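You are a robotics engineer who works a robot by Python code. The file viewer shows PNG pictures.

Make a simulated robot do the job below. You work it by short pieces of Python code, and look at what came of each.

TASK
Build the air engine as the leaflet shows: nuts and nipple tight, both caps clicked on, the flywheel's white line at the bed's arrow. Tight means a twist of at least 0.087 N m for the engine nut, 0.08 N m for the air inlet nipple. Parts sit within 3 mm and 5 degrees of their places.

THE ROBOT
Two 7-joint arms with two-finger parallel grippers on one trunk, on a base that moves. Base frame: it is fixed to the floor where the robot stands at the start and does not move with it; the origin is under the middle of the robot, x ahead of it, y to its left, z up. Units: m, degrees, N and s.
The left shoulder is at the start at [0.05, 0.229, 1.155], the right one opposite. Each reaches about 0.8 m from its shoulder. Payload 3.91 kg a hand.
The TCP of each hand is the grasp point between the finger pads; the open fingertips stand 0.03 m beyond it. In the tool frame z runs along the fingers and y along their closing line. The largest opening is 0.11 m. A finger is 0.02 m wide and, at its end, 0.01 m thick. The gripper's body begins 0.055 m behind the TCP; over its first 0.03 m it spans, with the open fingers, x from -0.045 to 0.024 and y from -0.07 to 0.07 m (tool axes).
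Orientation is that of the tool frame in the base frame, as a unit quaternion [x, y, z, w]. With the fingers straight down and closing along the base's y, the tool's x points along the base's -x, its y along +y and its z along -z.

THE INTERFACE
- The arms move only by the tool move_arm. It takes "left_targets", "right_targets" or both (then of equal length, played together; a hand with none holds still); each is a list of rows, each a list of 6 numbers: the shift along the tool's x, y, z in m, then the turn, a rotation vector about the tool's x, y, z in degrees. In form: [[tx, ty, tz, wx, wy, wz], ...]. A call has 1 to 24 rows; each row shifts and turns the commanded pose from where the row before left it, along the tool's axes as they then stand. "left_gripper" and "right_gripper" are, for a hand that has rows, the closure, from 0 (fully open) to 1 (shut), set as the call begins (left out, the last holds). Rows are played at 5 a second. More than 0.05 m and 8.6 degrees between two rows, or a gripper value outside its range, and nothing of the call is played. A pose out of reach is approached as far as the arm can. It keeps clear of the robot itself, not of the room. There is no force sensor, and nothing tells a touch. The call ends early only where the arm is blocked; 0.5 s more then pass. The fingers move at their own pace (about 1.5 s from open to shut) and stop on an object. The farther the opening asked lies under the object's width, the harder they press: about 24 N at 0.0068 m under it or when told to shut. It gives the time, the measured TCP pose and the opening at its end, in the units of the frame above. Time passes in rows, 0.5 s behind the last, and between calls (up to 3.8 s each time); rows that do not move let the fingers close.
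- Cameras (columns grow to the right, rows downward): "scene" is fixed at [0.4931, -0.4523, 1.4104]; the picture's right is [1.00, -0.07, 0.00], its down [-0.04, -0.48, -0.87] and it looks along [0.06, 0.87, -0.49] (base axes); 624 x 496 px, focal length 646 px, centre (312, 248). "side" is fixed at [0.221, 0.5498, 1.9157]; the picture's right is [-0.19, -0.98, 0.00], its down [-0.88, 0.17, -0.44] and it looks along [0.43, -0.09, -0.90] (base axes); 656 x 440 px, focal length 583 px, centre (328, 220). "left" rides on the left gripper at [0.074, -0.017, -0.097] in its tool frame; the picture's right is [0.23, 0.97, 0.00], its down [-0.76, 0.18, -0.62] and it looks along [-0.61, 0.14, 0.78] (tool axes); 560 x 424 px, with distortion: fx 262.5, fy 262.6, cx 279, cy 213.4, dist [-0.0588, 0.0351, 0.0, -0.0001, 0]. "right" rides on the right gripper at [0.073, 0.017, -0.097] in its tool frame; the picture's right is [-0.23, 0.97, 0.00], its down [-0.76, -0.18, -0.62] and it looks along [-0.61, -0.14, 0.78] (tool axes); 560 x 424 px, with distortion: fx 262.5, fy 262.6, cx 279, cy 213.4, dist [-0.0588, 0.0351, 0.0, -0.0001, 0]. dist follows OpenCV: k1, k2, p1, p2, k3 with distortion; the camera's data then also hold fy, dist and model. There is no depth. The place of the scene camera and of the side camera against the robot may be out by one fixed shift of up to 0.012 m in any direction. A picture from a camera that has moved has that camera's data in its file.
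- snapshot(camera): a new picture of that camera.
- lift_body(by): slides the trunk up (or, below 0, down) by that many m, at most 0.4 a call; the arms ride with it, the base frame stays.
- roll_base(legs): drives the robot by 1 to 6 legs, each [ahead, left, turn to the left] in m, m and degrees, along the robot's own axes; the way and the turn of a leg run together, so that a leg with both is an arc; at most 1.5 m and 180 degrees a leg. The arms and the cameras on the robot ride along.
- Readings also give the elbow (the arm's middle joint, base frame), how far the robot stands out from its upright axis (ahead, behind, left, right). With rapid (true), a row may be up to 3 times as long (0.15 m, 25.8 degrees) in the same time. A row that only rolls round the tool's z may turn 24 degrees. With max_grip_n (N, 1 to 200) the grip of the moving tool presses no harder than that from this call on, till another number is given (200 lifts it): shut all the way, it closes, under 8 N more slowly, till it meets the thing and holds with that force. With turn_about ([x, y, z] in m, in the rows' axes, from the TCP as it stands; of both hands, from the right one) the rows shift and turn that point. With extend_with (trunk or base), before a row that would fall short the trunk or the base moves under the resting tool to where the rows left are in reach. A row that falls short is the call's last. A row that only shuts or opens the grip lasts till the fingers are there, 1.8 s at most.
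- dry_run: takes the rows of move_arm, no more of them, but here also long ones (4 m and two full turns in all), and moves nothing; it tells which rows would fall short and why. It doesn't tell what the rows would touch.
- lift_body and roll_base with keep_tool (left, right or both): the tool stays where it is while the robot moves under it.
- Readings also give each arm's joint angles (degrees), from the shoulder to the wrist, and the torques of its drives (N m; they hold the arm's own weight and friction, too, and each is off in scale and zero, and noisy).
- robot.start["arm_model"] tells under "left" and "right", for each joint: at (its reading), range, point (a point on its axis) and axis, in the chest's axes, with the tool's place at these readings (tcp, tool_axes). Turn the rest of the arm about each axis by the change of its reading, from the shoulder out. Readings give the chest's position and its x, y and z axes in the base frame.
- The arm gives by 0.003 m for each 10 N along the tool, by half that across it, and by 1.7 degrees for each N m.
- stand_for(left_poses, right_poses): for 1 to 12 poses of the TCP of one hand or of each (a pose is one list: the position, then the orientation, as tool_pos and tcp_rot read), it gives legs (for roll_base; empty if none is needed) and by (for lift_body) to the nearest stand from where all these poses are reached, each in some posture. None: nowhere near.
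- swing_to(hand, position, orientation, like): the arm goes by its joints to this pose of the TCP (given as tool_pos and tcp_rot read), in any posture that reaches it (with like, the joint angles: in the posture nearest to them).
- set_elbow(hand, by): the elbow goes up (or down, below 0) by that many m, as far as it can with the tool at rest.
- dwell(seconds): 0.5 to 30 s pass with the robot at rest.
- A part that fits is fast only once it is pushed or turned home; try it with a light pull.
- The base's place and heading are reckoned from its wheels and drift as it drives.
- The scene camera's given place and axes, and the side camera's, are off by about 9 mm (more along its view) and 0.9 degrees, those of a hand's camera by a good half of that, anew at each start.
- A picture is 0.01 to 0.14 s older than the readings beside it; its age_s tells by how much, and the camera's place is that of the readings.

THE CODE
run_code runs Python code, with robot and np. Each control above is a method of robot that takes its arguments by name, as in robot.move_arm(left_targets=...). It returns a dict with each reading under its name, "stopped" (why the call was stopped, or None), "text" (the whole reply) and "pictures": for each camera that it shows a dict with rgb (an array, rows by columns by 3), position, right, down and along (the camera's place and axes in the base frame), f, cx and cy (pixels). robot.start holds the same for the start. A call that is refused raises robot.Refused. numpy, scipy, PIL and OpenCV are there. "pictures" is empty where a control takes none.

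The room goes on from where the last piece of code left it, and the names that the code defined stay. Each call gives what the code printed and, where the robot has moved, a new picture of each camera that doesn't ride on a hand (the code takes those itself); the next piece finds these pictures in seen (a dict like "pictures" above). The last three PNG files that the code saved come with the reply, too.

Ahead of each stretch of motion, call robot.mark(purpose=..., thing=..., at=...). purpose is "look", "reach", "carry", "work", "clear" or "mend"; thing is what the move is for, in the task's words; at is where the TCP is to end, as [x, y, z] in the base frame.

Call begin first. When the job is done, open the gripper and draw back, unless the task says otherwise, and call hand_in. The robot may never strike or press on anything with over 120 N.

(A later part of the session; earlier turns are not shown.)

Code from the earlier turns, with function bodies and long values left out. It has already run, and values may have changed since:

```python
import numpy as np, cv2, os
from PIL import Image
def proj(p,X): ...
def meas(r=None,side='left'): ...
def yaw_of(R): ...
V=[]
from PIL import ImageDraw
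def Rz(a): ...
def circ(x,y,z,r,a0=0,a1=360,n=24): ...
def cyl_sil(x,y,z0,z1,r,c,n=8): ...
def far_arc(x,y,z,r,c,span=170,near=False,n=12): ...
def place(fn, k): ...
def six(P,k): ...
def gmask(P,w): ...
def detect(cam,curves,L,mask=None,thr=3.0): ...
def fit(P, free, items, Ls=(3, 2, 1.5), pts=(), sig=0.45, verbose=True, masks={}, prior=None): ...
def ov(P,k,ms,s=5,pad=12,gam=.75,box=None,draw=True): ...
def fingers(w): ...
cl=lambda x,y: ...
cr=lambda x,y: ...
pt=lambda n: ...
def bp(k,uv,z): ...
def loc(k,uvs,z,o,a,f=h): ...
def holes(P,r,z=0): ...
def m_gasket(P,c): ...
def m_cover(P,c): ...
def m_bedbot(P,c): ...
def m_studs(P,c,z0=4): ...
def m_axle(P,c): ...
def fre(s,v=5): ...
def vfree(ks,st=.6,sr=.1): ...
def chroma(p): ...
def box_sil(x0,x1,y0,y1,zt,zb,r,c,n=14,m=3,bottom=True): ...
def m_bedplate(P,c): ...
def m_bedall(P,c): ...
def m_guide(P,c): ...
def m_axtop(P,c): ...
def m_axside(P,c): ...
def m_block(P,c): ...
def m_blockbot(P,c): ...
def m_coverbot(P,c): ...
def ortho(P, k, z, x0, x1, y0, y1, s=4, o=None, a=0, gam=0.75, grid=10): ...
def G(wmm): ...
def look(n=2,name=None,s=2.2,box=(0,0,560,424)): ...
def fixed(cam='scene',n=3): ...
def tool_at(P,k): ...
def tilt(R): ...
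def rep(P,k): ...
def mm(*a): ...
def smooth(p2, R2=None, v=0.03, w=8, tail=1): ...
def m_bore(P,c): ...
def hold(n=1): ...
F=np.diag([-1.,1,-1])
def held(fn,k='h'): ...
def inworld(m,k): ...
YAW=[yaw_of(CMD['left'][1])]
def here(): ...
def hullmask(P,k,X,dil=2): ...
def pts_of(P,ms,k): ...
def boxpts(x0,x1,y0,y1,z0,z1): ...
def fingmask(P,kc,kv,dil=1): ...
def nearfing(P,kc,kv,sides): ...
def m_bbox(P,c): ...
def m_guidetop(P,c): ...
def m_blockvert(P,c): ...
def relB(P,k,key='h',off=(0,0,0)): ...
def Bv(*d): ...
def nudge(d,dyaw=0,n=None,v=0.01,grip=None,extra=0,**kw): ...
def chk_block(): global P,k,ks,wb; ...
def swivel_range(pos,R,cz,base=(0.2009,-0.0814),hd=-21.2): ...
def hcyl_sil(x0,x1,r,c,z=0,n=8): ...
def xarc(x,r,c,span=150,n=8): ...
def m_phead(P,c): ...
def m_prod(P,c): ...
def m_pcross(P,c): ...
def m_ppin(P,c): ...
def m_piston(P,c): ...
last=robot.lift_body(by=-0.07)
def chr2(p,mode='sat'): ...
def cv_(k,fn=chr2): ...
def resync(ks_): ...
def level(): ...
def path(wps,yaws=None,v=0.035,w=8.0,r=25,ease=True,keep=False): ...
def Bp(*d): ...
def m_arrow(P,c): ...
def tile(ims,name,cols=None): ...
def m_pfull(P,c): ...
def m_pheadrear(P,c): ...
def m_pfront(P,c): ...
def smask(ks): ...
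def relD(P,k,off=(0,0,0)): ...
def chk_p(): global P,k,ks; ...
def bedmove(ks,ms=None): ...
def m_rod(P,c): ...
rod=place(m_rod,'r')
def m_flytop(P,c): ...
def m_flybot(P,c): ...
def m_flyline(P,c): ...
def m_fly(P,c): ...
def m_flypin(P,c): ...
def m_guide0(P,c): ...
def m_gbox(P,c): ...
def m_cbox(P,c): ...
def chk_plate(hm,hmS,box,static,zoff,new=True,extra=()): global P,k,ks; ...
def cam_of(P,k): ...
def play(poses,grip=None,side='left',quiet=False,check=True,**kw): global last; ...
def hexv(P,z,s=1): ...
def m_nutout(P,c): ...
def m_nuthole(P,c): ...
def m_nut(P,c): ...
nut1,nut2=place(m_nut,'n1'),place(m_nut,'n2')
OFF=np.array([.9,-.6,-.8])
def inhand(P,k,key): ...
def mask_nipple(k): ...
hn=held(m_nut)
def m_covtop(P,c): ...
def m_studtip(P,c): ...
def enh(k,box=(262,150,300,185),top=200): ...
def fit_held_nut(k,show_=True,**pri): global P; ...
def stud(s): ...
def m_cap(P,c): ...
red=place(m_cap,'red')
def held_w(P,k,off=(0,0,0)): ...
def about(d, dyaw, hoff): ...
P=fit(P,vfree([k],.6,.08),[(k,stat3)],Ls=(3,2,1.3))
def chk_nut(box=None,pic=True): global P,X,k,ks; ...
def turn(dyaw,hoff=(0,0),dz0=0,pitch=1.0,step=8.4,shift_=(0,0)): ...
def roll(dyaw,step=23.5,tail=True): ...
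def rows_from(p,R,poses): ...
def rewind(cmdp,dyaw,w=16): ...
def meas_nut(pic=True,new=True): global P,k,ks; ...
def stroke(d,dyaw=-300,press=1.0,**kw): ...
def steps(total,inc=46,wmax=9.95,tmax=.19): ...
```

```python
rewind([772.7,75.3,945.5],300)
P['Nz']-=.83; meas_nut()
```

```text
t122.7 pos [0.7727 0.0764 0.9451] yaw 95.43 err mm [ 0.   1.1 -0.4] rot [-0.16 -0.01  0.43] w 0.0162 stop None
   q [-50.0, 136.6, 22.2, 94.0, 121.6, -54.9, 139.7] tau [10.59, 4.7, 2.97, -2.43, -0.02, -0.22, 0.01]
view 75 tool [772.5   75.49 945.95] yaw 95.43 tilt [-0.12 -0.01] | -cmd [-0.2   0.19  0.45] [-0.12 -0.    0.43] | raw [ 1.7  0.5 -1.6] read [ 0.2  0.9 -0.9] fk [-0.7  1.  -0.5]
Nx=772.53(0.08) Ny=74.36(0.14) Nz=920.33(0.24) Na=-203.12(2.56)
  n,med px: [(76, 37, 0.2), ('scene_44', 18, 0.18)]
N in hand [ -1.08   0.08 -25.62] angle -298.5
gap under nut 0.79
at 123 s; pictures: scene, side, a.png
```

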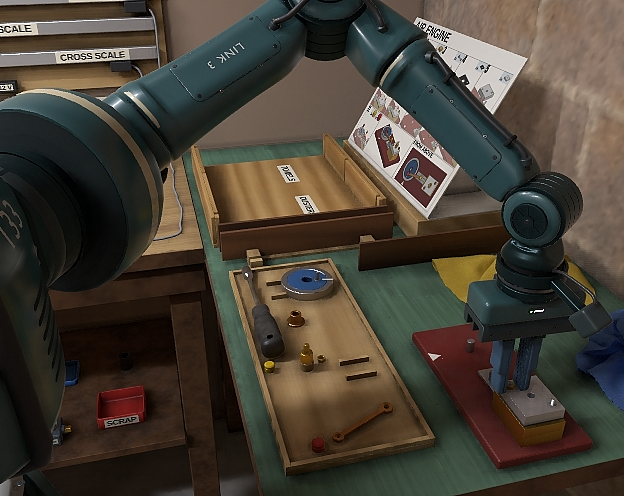

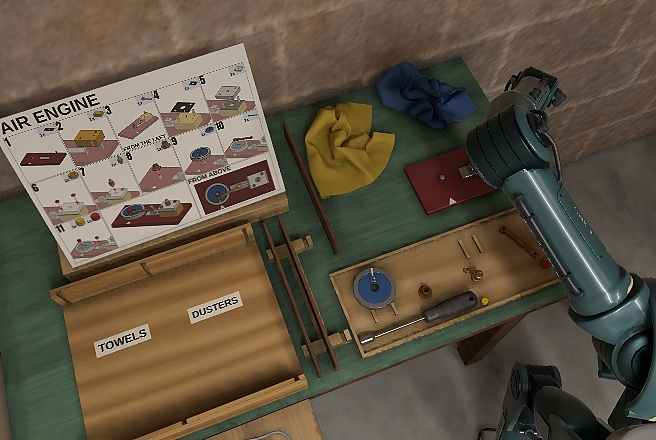

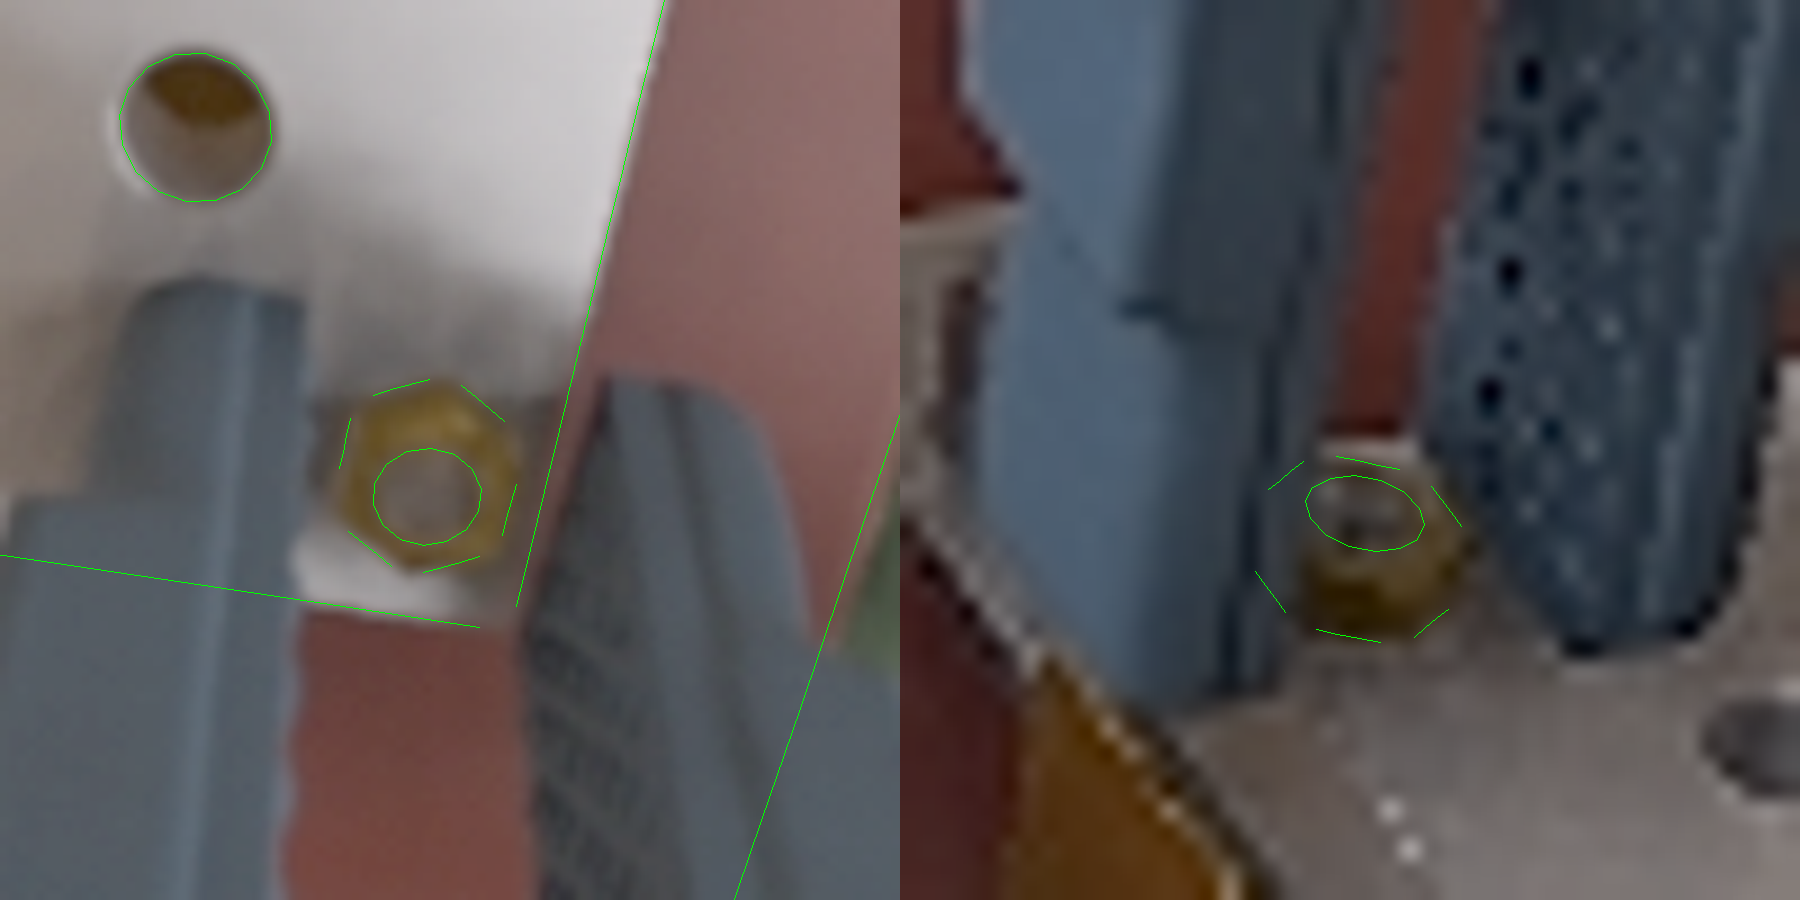

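```python
nudge([0,-.8,.3],n=1,quiet=True)
play(hold(1),grip=1.0)
hit=steps(300,inc=30)
k=look(); e=enh(k); ov(P,('f',e),[hn],s=14,box=(255,140,310,195),gam=1,draw=False).save('b.png')
```

```text
t124.2 pos [0.7736 0.0747 0.9459] yaw 95.11 err mm [0.9 0.2 0.1] rot [-0.01  0.16  0.11] w 0.0095 stop None
   q [-50.2, 136.9, 22.3, 93.8, 121.8, -55.1, 139.5] tau [12.31, 4.38, 4.43, -2.6, -0.24, 0.38, -0.03]
  yaw 65 lag -0.16 w 9.5 tau7 -0.01 z 945.9
  yaw 35 lag -0.09 w 9.5 tau7 -0.08 z 945.9
  yaw 5 lag -0.19 w 9.5 tau7 -0.02 z 946.0
  yaw -25 lag -0.18 w 9.5 tau7 -0.01 z 945.9
  yaw -55 lag 0.23 w 9.5 tau7 -0.03 z 945.9
  yaw -85 lag 0.11 w 9.5 tau7 -0.03 z 945.8
  yaw -115 lag 0.09 w 9.5 tau7 -0.07 z 945.8
  yaw -145 lag 0.02 w 9.5 tau7 0.00 z 945.8
  yaw -175 lag 0.39 w 9.5 tau7 -0.09 z 945.8
  yaw -205 lag 0.18 w 9.6 tau7 -0.19 z 945.9
at 132 s; pictures: scene, side, b.png
```

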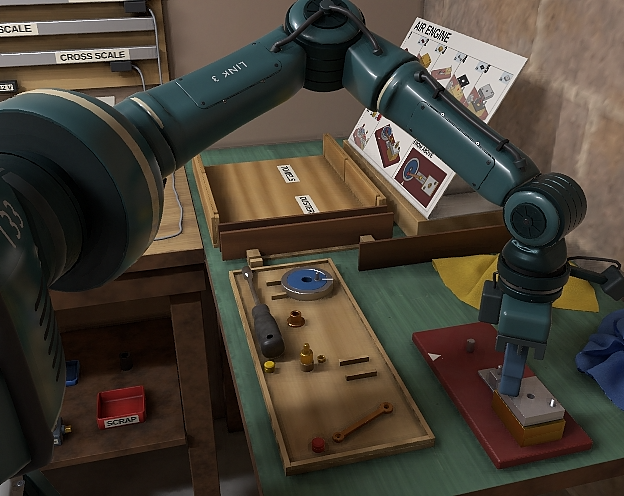

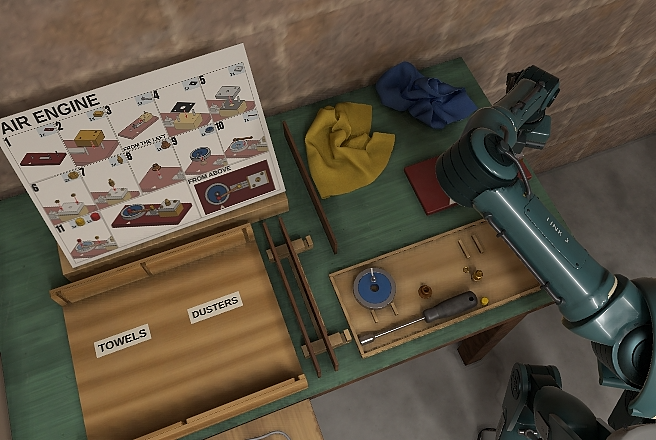

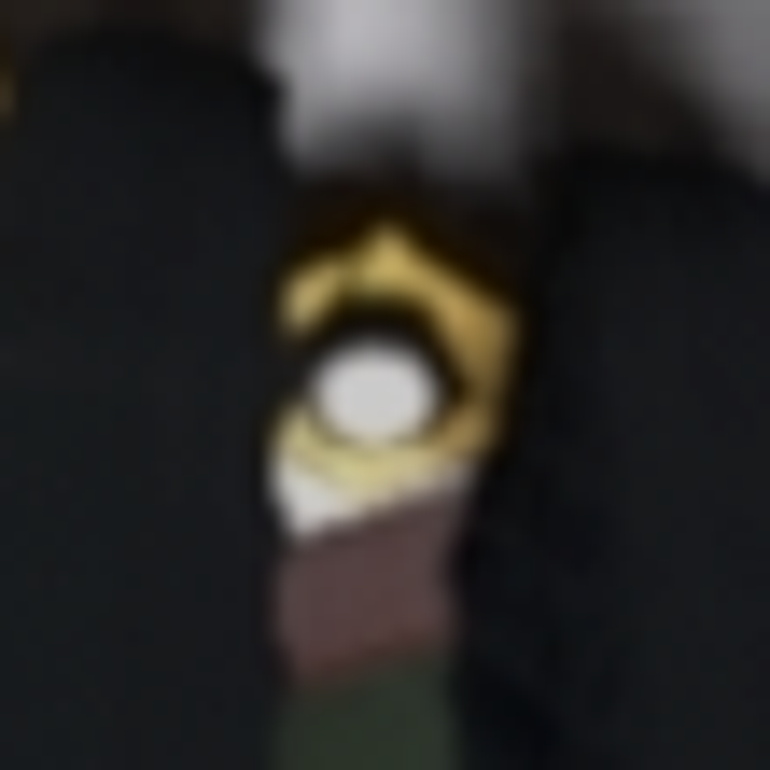

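```python
def tau7(n=4):
    global last
    ts=[]
    for i in range(n): last=robot.dwell(seconds=.5); ts.append(last['left_joint torques'][6])
    print('tau7',ts,'mean %.3f'%np.mean(ts),'w',last['left_width']); return np.mean(ts)
tau7(3)
hit=steps(8,inc=8); tau7(3)
k=look(); e=enh(k); ov(P,('f',e),[hn],s=14,box=(255,140,310,195),gam=1,draw=False).save('b.png')
bedmove(fixed())
```

```text
tau7 [-0.15, -0.05, -0.09] mean -0.097 w 0.0096
  yaw -213 lag 0.23 w 10.1 tau7 -0.12 z 946.0
  resistance
tau7 [-0.11, -0.16, -0.03] mean -0.100 w 0.01
bed moved [-0.24 -0.15  0.02]
at 136 s; pictures: scene, side, b.png
```

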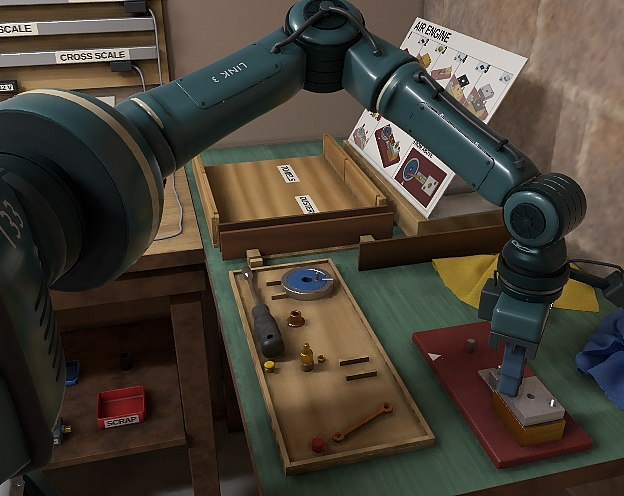

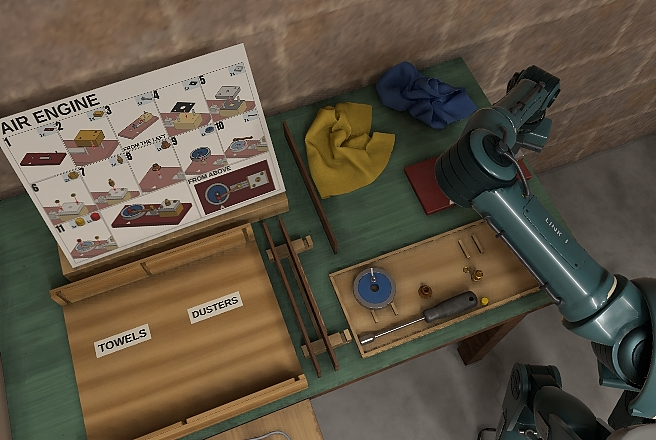

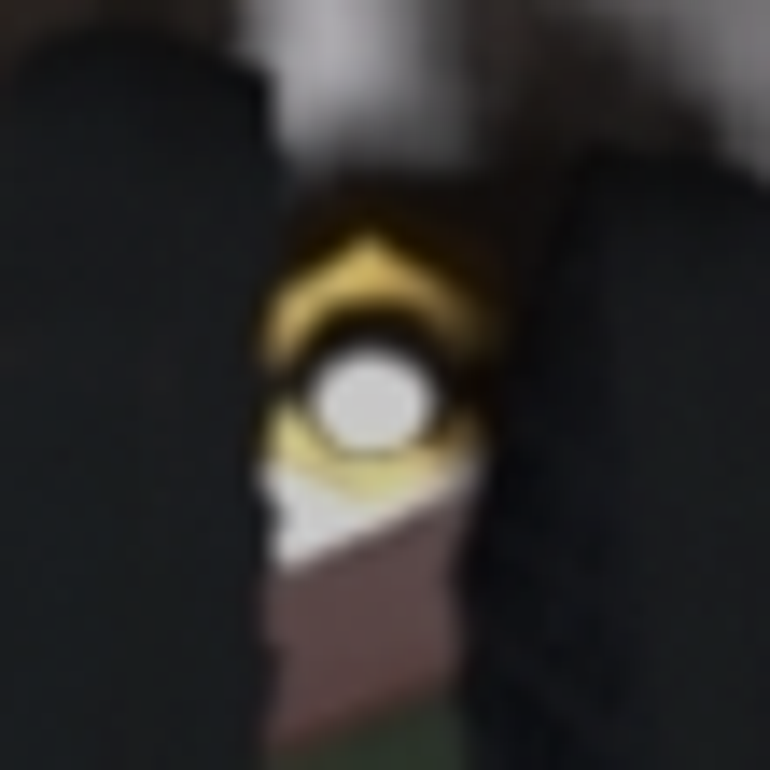

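```python
print(len(V),[ (i,round(yaw_of(V[i]['tR']),1),V[i]['w']) for i in range(len(V)-12,len(V)) if 'alias' not in V[i]])
ims=[]
for i in (69,77,79):
    c=cam_of(P,('f',i)); 
    xs=np.arange(-9,9,1/34); X_,Y_=np.meshgrid(xs,-xs)   # hand frame x right, y up
    W=np.stack([X_,Y_,np.full_like(X_,-26.2)],-1)@F
    uv=proj(c,W*1e-3).astype(np.float32); im=cv2.remap(c['rgb'],uv[...,0],uv[...,1],cv2.INTER_CUBIC)
    im=Image.fromarray(np.uint8(255*(im/255.)**.55)); d=ImageDraw.Draw(im); d.line([0,306,612,306],fill=(0,255,255)); ims.append(im)
tile(ims,'a.png')
```

```text
81 [(69, np.float64(155.0), 0.0095), (71, np.float64(95.6), 0.0163), (73, np.float64(95.5), 0.0165), (75, np.float64(95.4), 0.0162), (77, np.float64(155.2), 0.0096), (79, np.float64(147.1), 0.01)]
at 136 s; pictures: a.png
```

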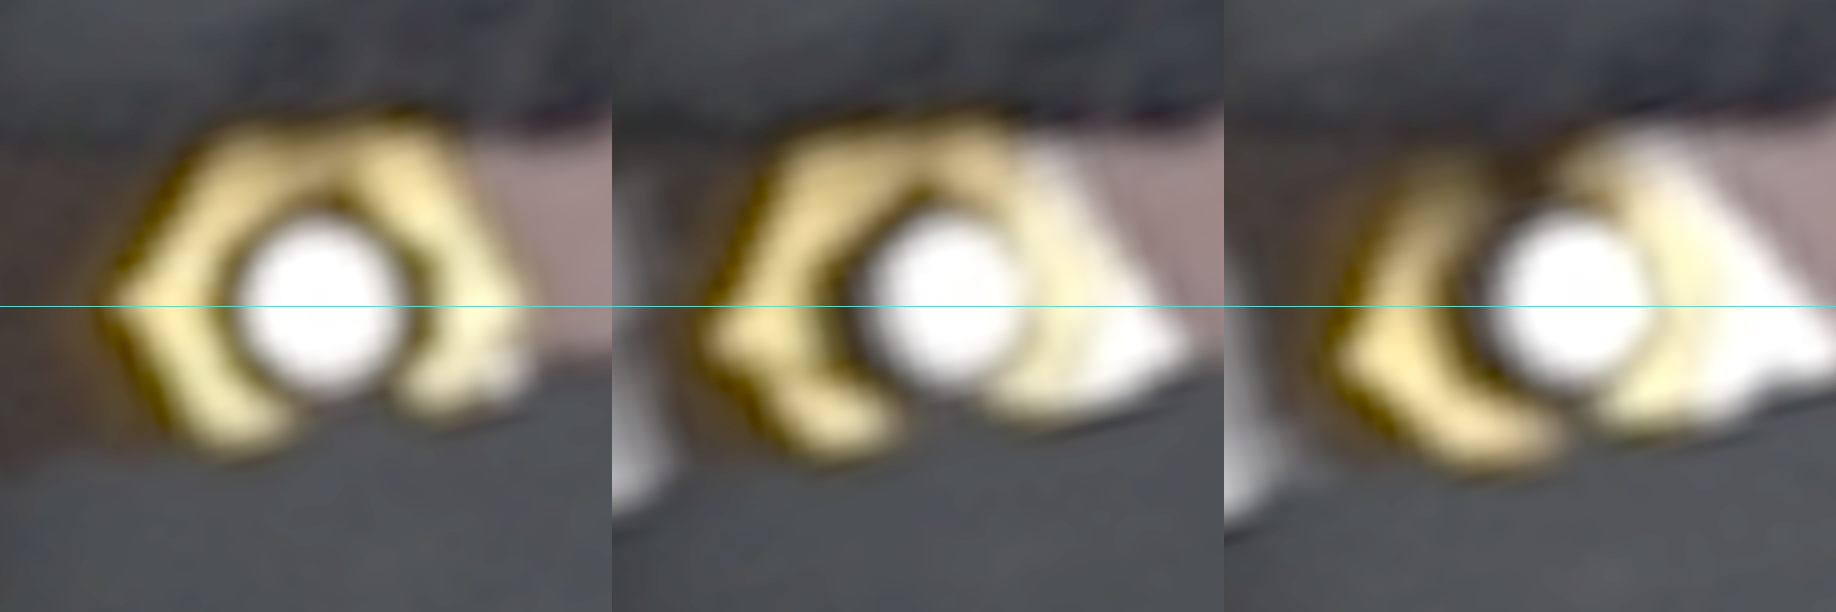

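```python
ims=[]
for k in [18,23,32,33,40,42,48,49]:
    c=cam_of(P,k); uv=proj(c,np.array([[560,194,885]])*1e-3)[0]; d=np.linalg.norm(c['position']*1e3-[560,194,885]); h=int(262*45/d)
    print(k,np.round(uv),round(d),np.round(c['position']*1e3))
    u,v=np.int32(uv); 
    try: ims.append(ov(P,k,[nut2],s=460,box=(u-h,v-h,u+h,v+h),draw=False))
    except Exception as e: print(e)
tile(ims,'a.png',4)
u,v=np.int32(proj(cam_of(P,'scene_45'),np.array([560,194,885])*1e-3))
tile([ov(P,'scene_45',[nut2],s=800,box=(u-45,v-40,u+45,v+40),draw=False)],'b.png')
```

```text
18 [222. 119.] 194 [ 489.  209. 1064.]
23 [198. 153.] 131 [496. 210. 998.]
32 [177.  98.] 140 [ 590.  243. 1012.]
33 [166. 102.] 128 [ 592.  242. 1000.]
40 [193.  92.] 138 [ 609.  180. 1013.]
42 [204.  73.] 152 [ 604.  182. 1030.]
48 [450. 200.] 184 [ 510.   68. 1009.]
49 [462. 213.] 176 [509.  67. 996.]
at 136 s; pictures: a.png, b.png
```

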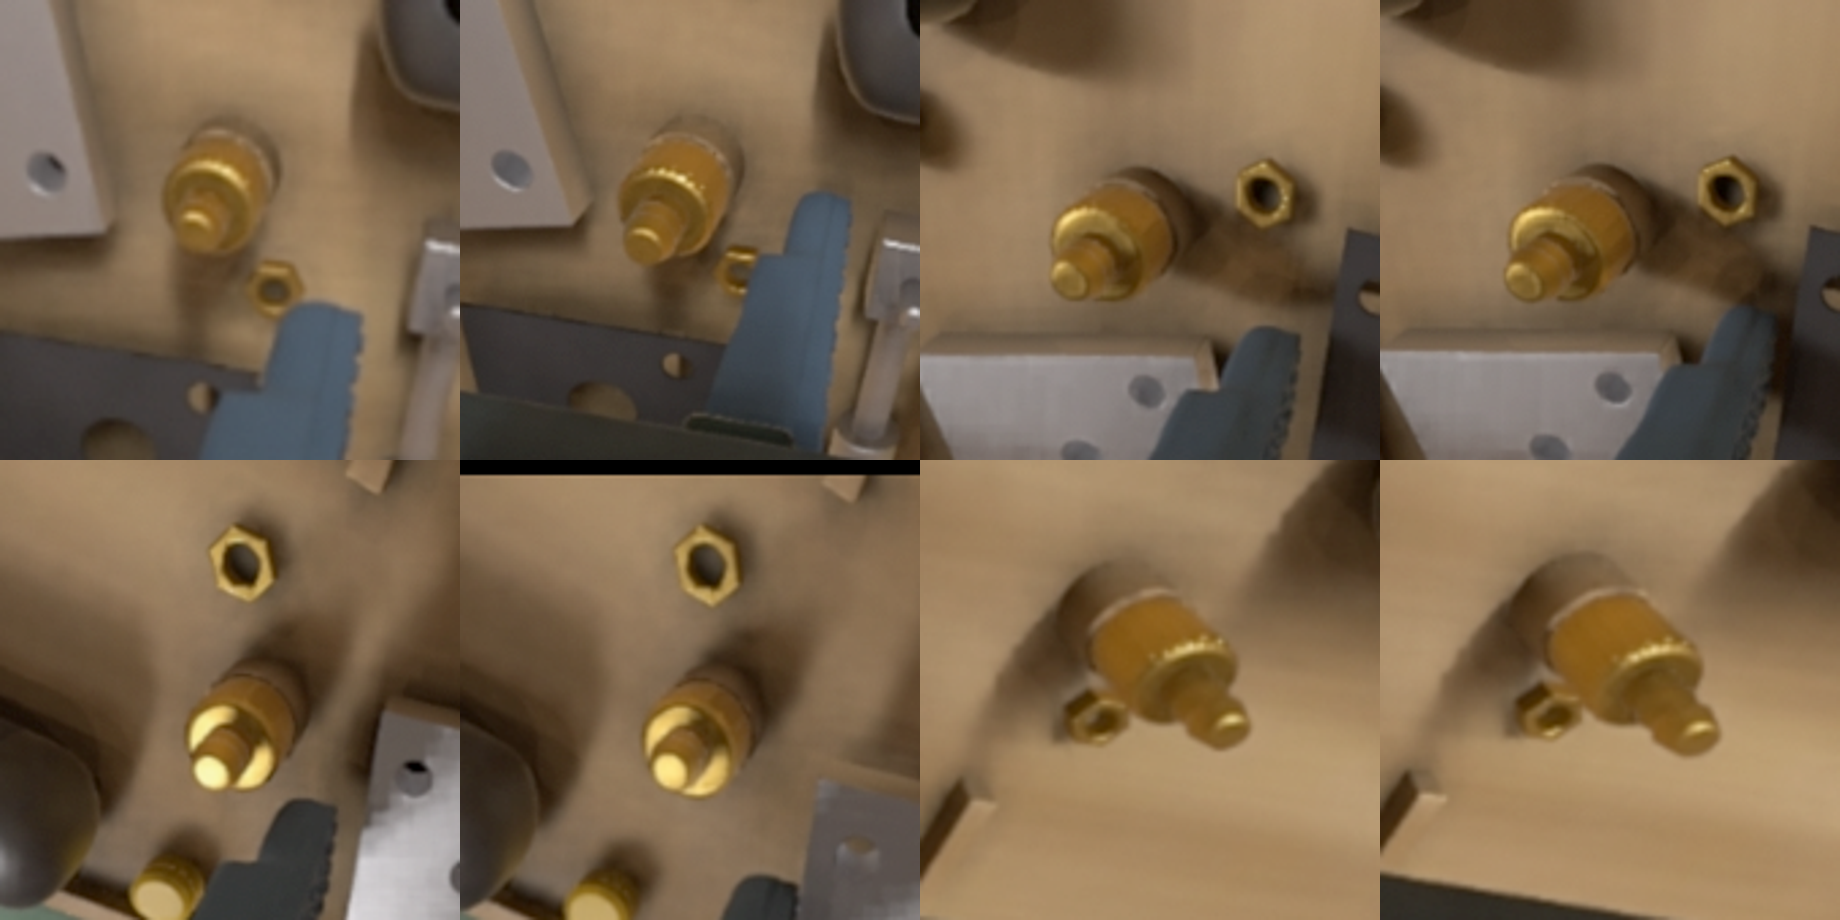

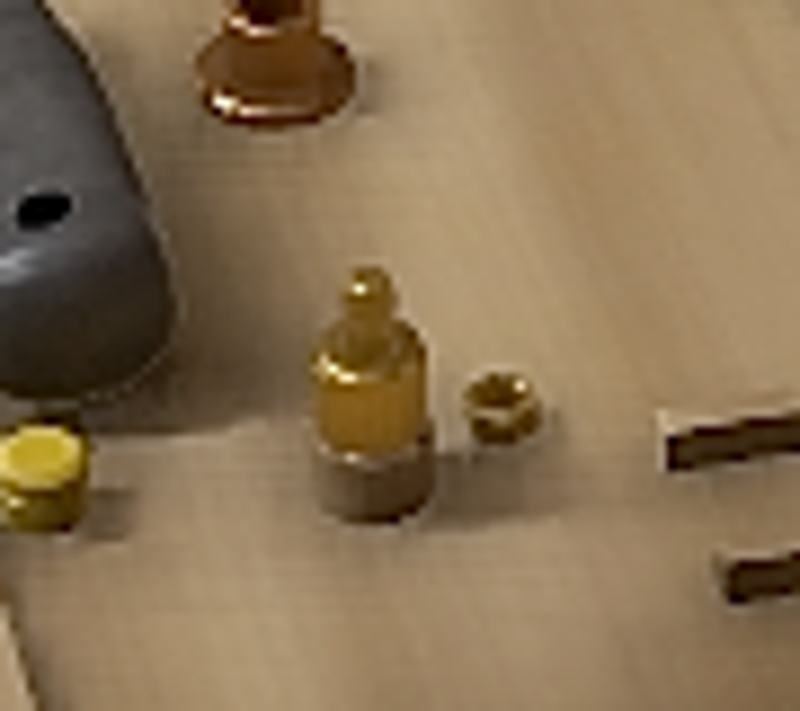

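```python
P.update(ix=556,iy=190,iz=893,ia=0,iR=8.5,iH=15,ibr=4.2,ibH=14,itr=2.8,ihR=9.5,ihH=26.5)
def m_nipbody(P,c): return cyl_sil(0,0,-P['iH']+.5,-1.2,P['iR'],c,n=8)
def m_niptop(P,c): return [circ(0,0,P['ibH'],P['itr'],n=12)]
def m_nipbarb(P,c): return cyl_sil(0,0,P['ibH']-8,P['ibH']-3,P['ibr'],c,n=4)
def m_nipbot(P,c): return [far_arc(0,0,-P['iH'],P['iR'],c,130,near=True,n=10)]
def m_nipfar(P,c):
    a=np.degrees(np.arctan2(-c[1],-c[0])); return [circ(0,0,-.7,P['iR']-.2,a+s*45,a+s*85,4) for s in(-1,1)]
def m_nipnear(P,c): return [far_arc(0,0,-1,P['iR'],c,140,near=True,n=10)]
def m_holder(P,c): return cyl_sil(0,0,-P['ihH']+.5,-P['iH']-.5,P['ihR'],c,n=5)+[far_arc(0,0,-P['ihH'],P['ihR'],c,150,near=True,n=10)]
def m_nip(P,c): return m_nipbody(P,c)+m_niptop(P,c)+m_nipbot(P,c)+m_nipfar(P,c)
nip=place(m_nip,'i'); holder=place(m_holder,'i'); nipbarb=place(m_nipbarb,'i'); nipnear=place(m_nipnear,'i')
def shownip(ksel,ms,name='a.png',X=(560,194,885),half=32,cols=4,s=460):
    ims=[]
    for k in ksel:
        c=cam_of(P,k); uv=proj(c,np.array([X])*1e-3)[0]; d=np.linalg.norm(c['position']*1e3-X); h=int(c['f']*half/d); u,v=np.int32(uv)
        ims.append(ov(P,k,ms,s=s,box=(u-h,v-h,u+h,v+h)))
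    tile(ims,name,cols)
shownip([18,23,32,33,40,42,49,'scene_45'],[nip,holder,nipbarb,nut2])
```

```text
at 136 s; pictures: a.png
```

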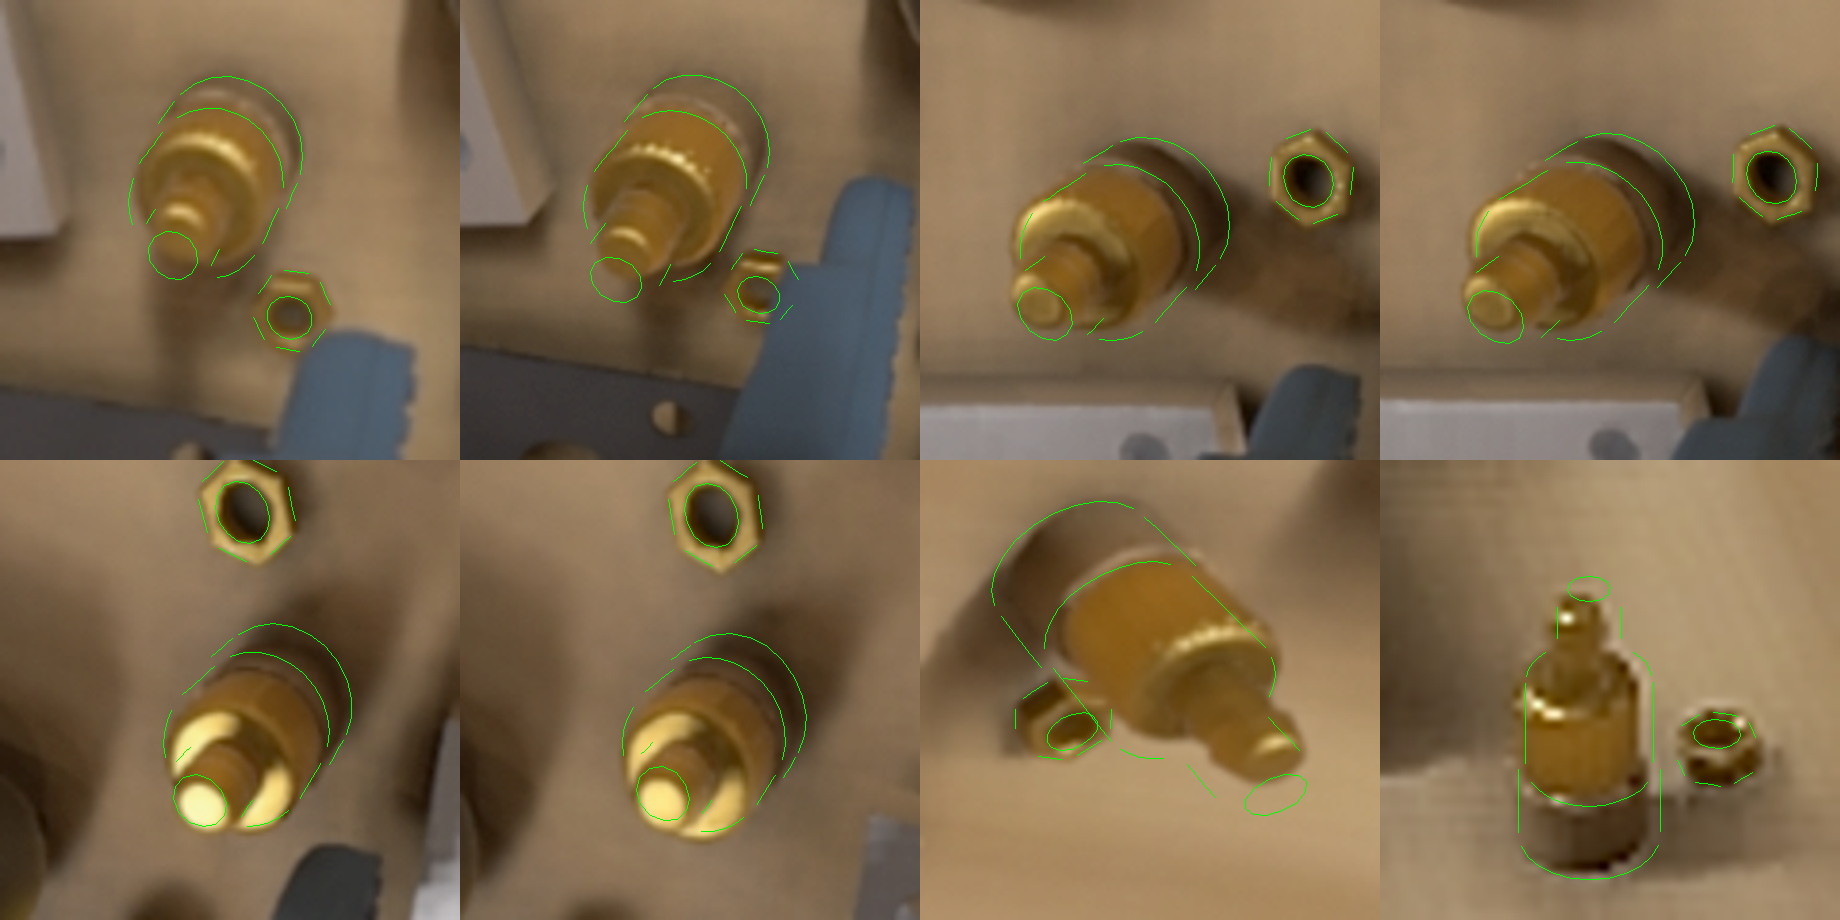

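```python
P.update(ix=554.7,iy=190,iz=892.5,iR=8,iH=14,ibH=12.5,itr=2.8,ihR=8.7,ihH=26,ibr=3.9)
Q=fit(P,dict(ix=2,iy=2,iz=1.5,iR=.6,iH=2,ibH=2,itr=.4,ihR=.8,ihH=1.5,ibr=.5,irx=0.01,iry=.01) if 0 else dict(ix=2,iy=2,iz=1.5,iR=.6,iH=2,ibH=2,itr=.4,ihR=.8,ihH=1.5,ibr=.5),[(k,[nip,holder,nipbarb]) for k in[18,23,32,33,40,42,49,'scene_45']]+[(k,[nipnear]) for k in (32,33,40,42)],Ls=(2.5,1.8,1.3))
P=Q
shownip([18,23,32,33,40,42,49,'scene_45'],[nip,holder,nipbarb,nipnear],X=(555,190,885),half=27)
```

```text
ix=554.21(0.02) iy=189.85(0.02) iz=892.44(0.10) iR=8.07(0.02) iH=13.36(0.16) ibH=12.31(0.12) itr=2.51(0.03) ihR=8.93(0.03) ihH=25.19(0.17) ibr=3.96(0.04)
  n,med px: [(18, 75, 0.3), (23, 79, 0.44), (32, 73, 0.41), (33, 75, 0.34), (40, 79, 0.26), (42, 77, 0.39), (49, 76, 0.33), ('scene_45', 79, 0.27), (32, 7, 0.09), (33, 4, 0.43), (40, 10, 0.18), (42, 11, 0.26)]
at 136 s; pictures: a.png
```

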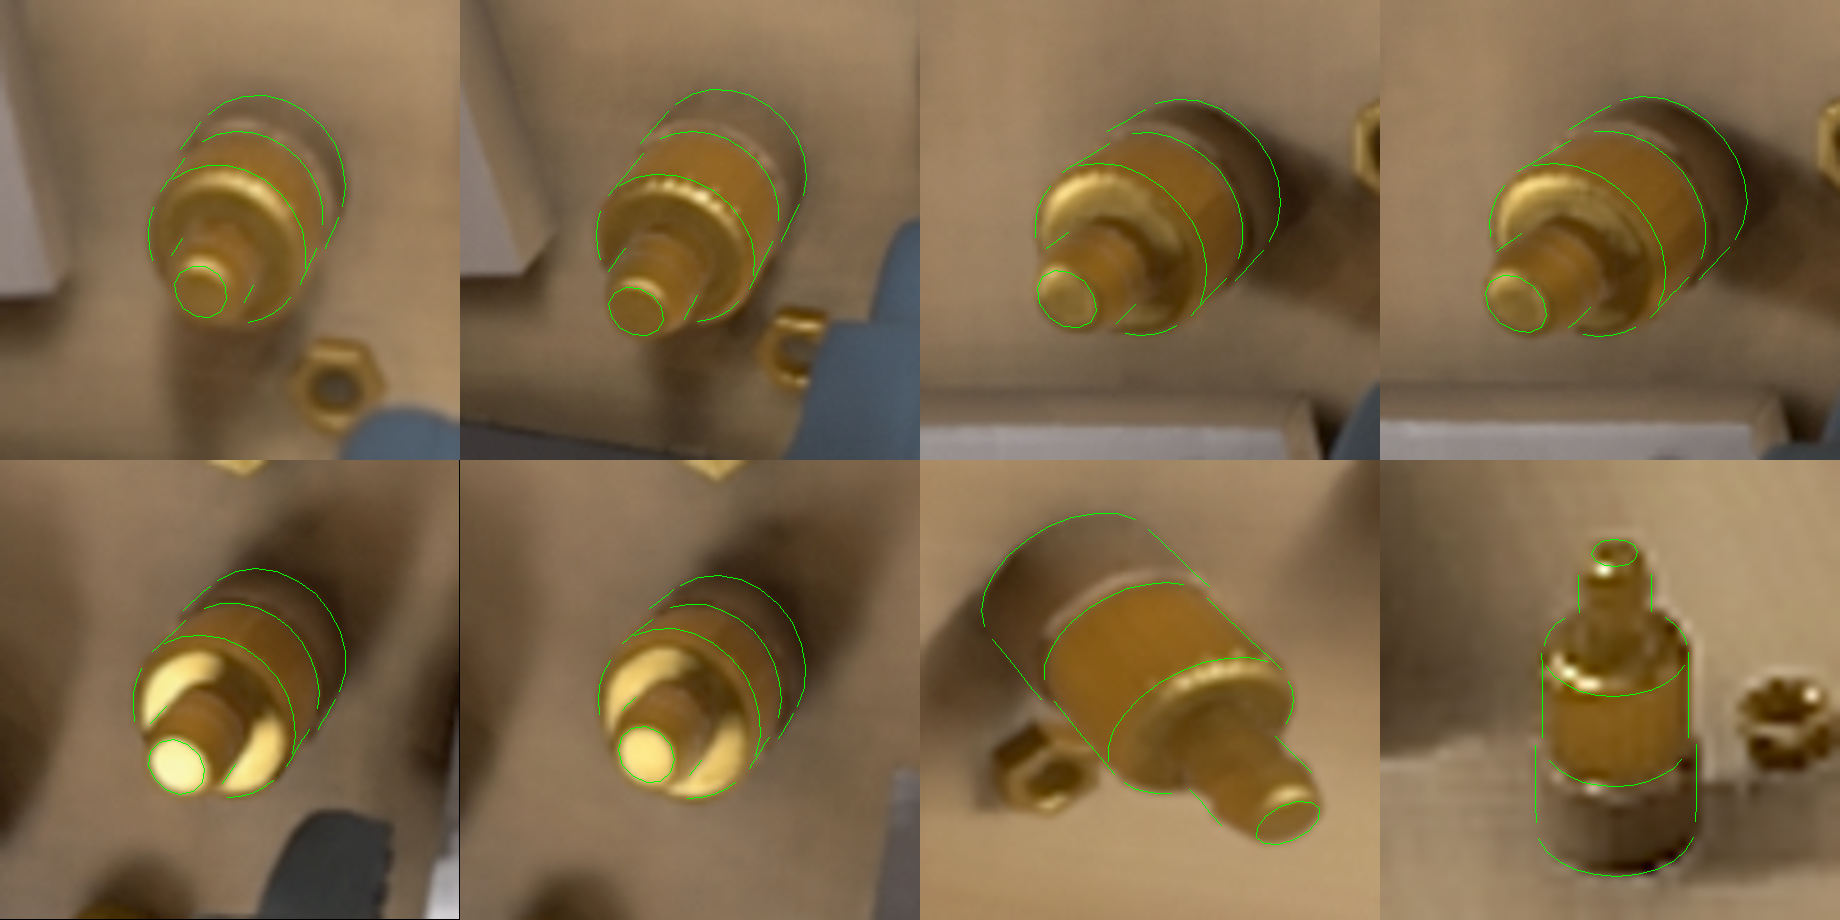

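```python
def foot(im,x0,y1,s,c,yaw,w,col=(255,0,0),th=10):
    d=ImageDraw.Draw(im)
    for sg in(-1,1):
        q=np.array([[-10,sg*w/2,0],[10,sg*w/2,0],[10,sg*(w/2+th),0],[-10,sg*(w/2+th),0],[-10,sg*w/2,0]])@Rz(yaw).T+[c[0],c[1],0]
        d.line([((x-x0)*s,(y1-y)*s) for x,y,_ in q],fill=col)
    return im
ims=[foot(ortho(P,k,868,535,625,160,250,s=7),535,250,7,(574.5,203.2),40,18) for k in (40,49,'scene_45')]
tile(ims,'a.png')
```

```text
at 136 s; pictures: a.png
```

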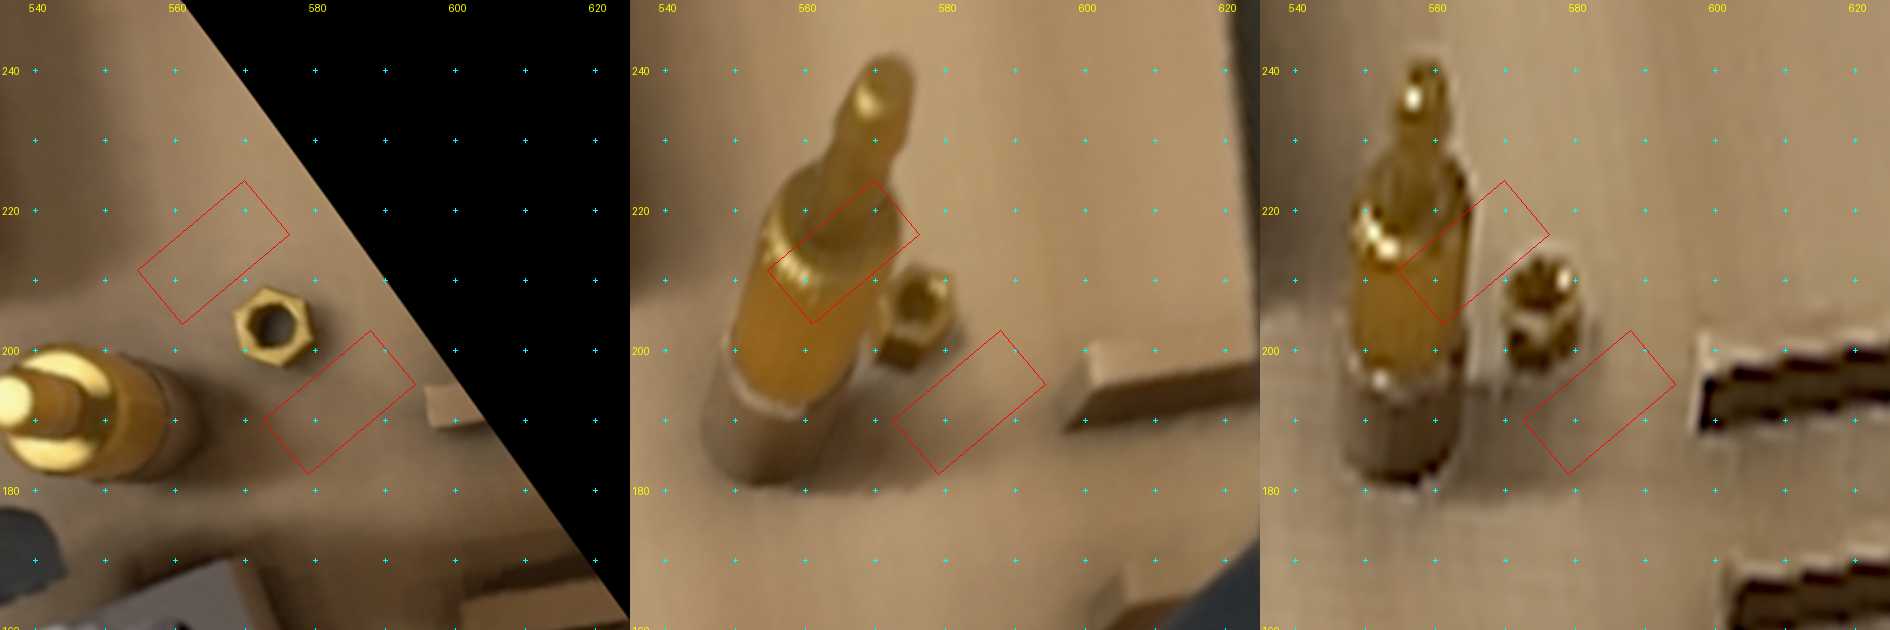

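```python
robot.mark(purpose='clear',thing='engine nut 1',at=[.7727,.0745,.975])
play(hold(1),grip=G(16),quiet=True)
robot.mark(purpose='reach',thing='engine nut 2',at=[.5745,.2032,.898])
tgt=np.array([574.5,203.2,0])-OFF*[1,1,0]
play(path([[772.7,74.5,985],[tgt[0],tgt[1],985],[tgt[0],tgt[1],910]],-140))
k=look(name='b.png'); ks=fixed()
P=fit(P,vfree([k],.8,.1),[(k,[nut2,nip,holder,rod,red])],Ls=(4,2,1.3)); rep(P,k); inhand(P,k,'n2')
tile([ov(P,k,[nut2,nip,holder],s=8,box=(225,70,345,200))],'a.png')
print(last['left_joints'] if 'left_joints' in last else last['text'])
```

```text
t140.2 pos [0.571  0.2053 0.9103] yaw -139.87 err mm [-2.6  1.5  0.3] rot [0.14 0.29 0.13] w 0.0162 stop None
   q [-45.6, 62.4, 41.6, 135.6, 71.6, -98.6, -93.5] tau [2.19, 6.22, 4.51, 2.1, -0.02, 0.01, -0.03]
v81_0=1.51(0.24) v81_1=-0.80(0.24) v81_2=-0.37(0.25) v81_3=0.06(0.08) v81_4=0.09(0.08) v81_5=-0.15(0.05)
  n,med px: [(81, 121, 0.18)]
view 81 tool [572.5  204.78 910.14] yaw -139.66 tilt [0.13 0.35] | -cmd [-1.1   0.98  0.14] [0.13 0.34 0.34] | raw [-2.4  0.   0.4] read [-1.5  0.5  0.2] fk [-1.1  0.4  1.1]
n2 in hand [ -0.64   2.77 -38.41] angle 179.7
clock: 140.2
left_tool_pos: [0.571, 0.2053, 0.9103]
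left_tcp_rot: [0.939, 0.343, -0.002, -0.002]
left_width: 0.0162
left_joint angles: [-45.6, 62.4, 41.6, 135.6, 71.6, -98.6, -93.5]
left_joint torques: [2.19, 6.22, 4.51, 2.1, -0.02, 0.01, -0.03]
left_elbow: [0.3536, 0.4068, 1.0636]
right_tool_pos: [0.2578, -0.4843, 0.7278]
right_tcp_rot: [0.269, 0.963, -0.002, 0.0]
right_width: 0.1098
right_joint angles: [59.7, 83.8, -120.3, 125.3, -138.1, 47.5, -107.8]
right_joint torques: [3.98, 5.41, 3.17, 2.87, 0.06, -0.18, 0.02]
right_elbow: [0.0875, -0.6109, 1.1311]
left joints allow a turn about the tool's z of: [80.0, -270.0]
trunk travel left (down, up): [-0.385, 0.118]
robot x, y, heading: [0.2021, -0.0783, -20.9]
stands out: [0.304, 0.295, 0.58, 0.6]
chest position: [0.1995, -0.0807, 1.1667]
chest axes: [[0.9322, -0.3619, 0.0], [0.3619, 0.9322, 0.0], [0.0, 0.0, 1.0]]
at 140 s; pictures: scene, side, b.png, a.png
```

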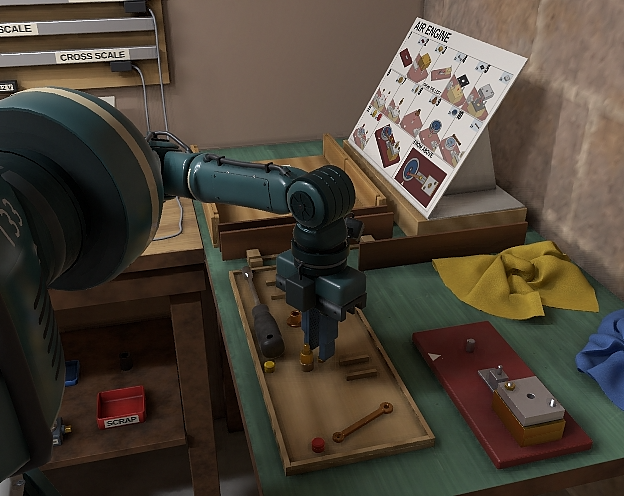

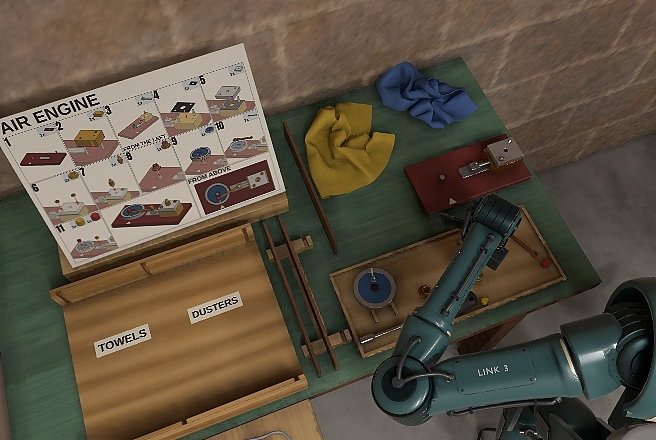

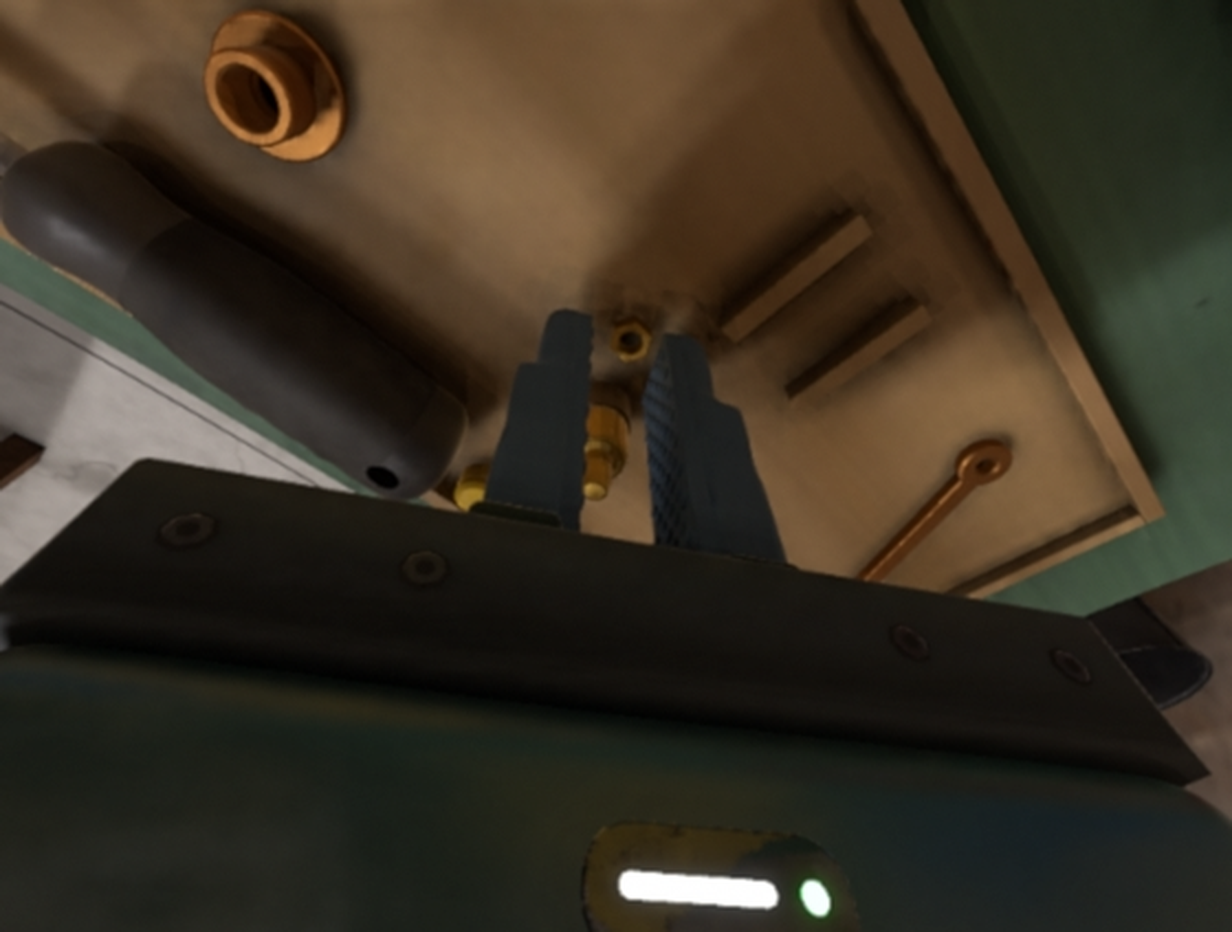

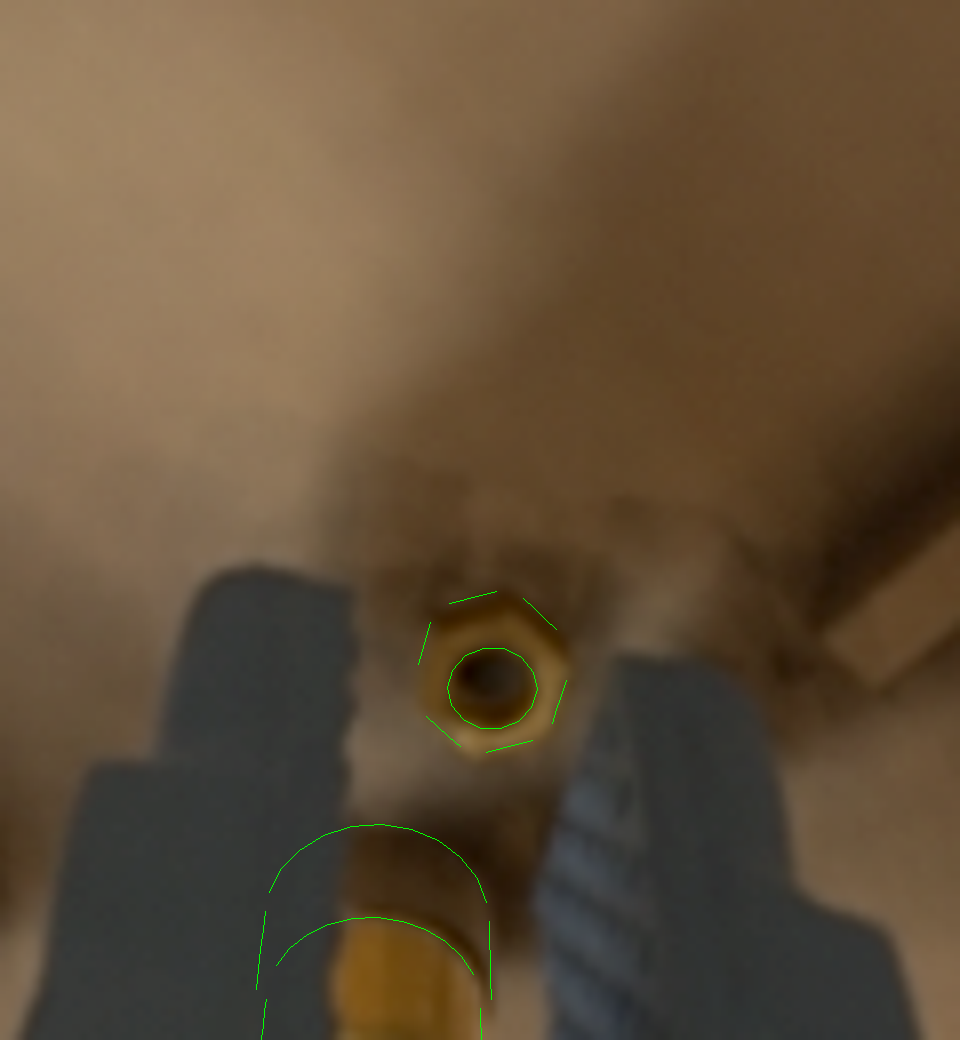

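```python
nudge([2.4,-1.9,-12],dyaw=-.3,n=3)
k=look()
P=fit(P,vfree([k],.8,.1),[(k,[nut2,nip,holder,rod])],Ls=(3,2,1.3),masks={k:fingmask(P,k,k,1)} if 0 else None); rep(P,k); inhand(P,k,'n2')
tile([ov(P,k,[nut2,nip,holder],s=8,box=(225,90,345,220))],'a.png')
```

```text
t141.1 pos [0.5743 0.1996 0.8986] yaw -140.27 err mm [-1.7 -2.3  0.6] rot [0.1  0.4  0.03] w 0.0162 stop None
   q [-45.2, 63.7, 38.1, 134.6, 70.1, -96.0, -93.1] tau [1.78, 6.88, 4.56, 2.03, -0.09, 0.09, -0.08]
Traceback (most recent call last):
  File "code90", line 3, in <module>
    P=fit(P,vfree([k],.8,.1),[(k,[nut2,nip,holder,rod])],Ls=(3,2,1.3),masks={k:fingmask(P,k,k,1)} if 0 else None); rep(P,k); inhand(P,k,'n2')
  File "code14", line 71, in fit
    if k in masks: mk=masks[k] if mk is None else (mk|masks[k])
       ^^^^^^^^^^
TypeError: argument of type 'NoneType' is not iterable
at 141 s; pictures: scene, side
```

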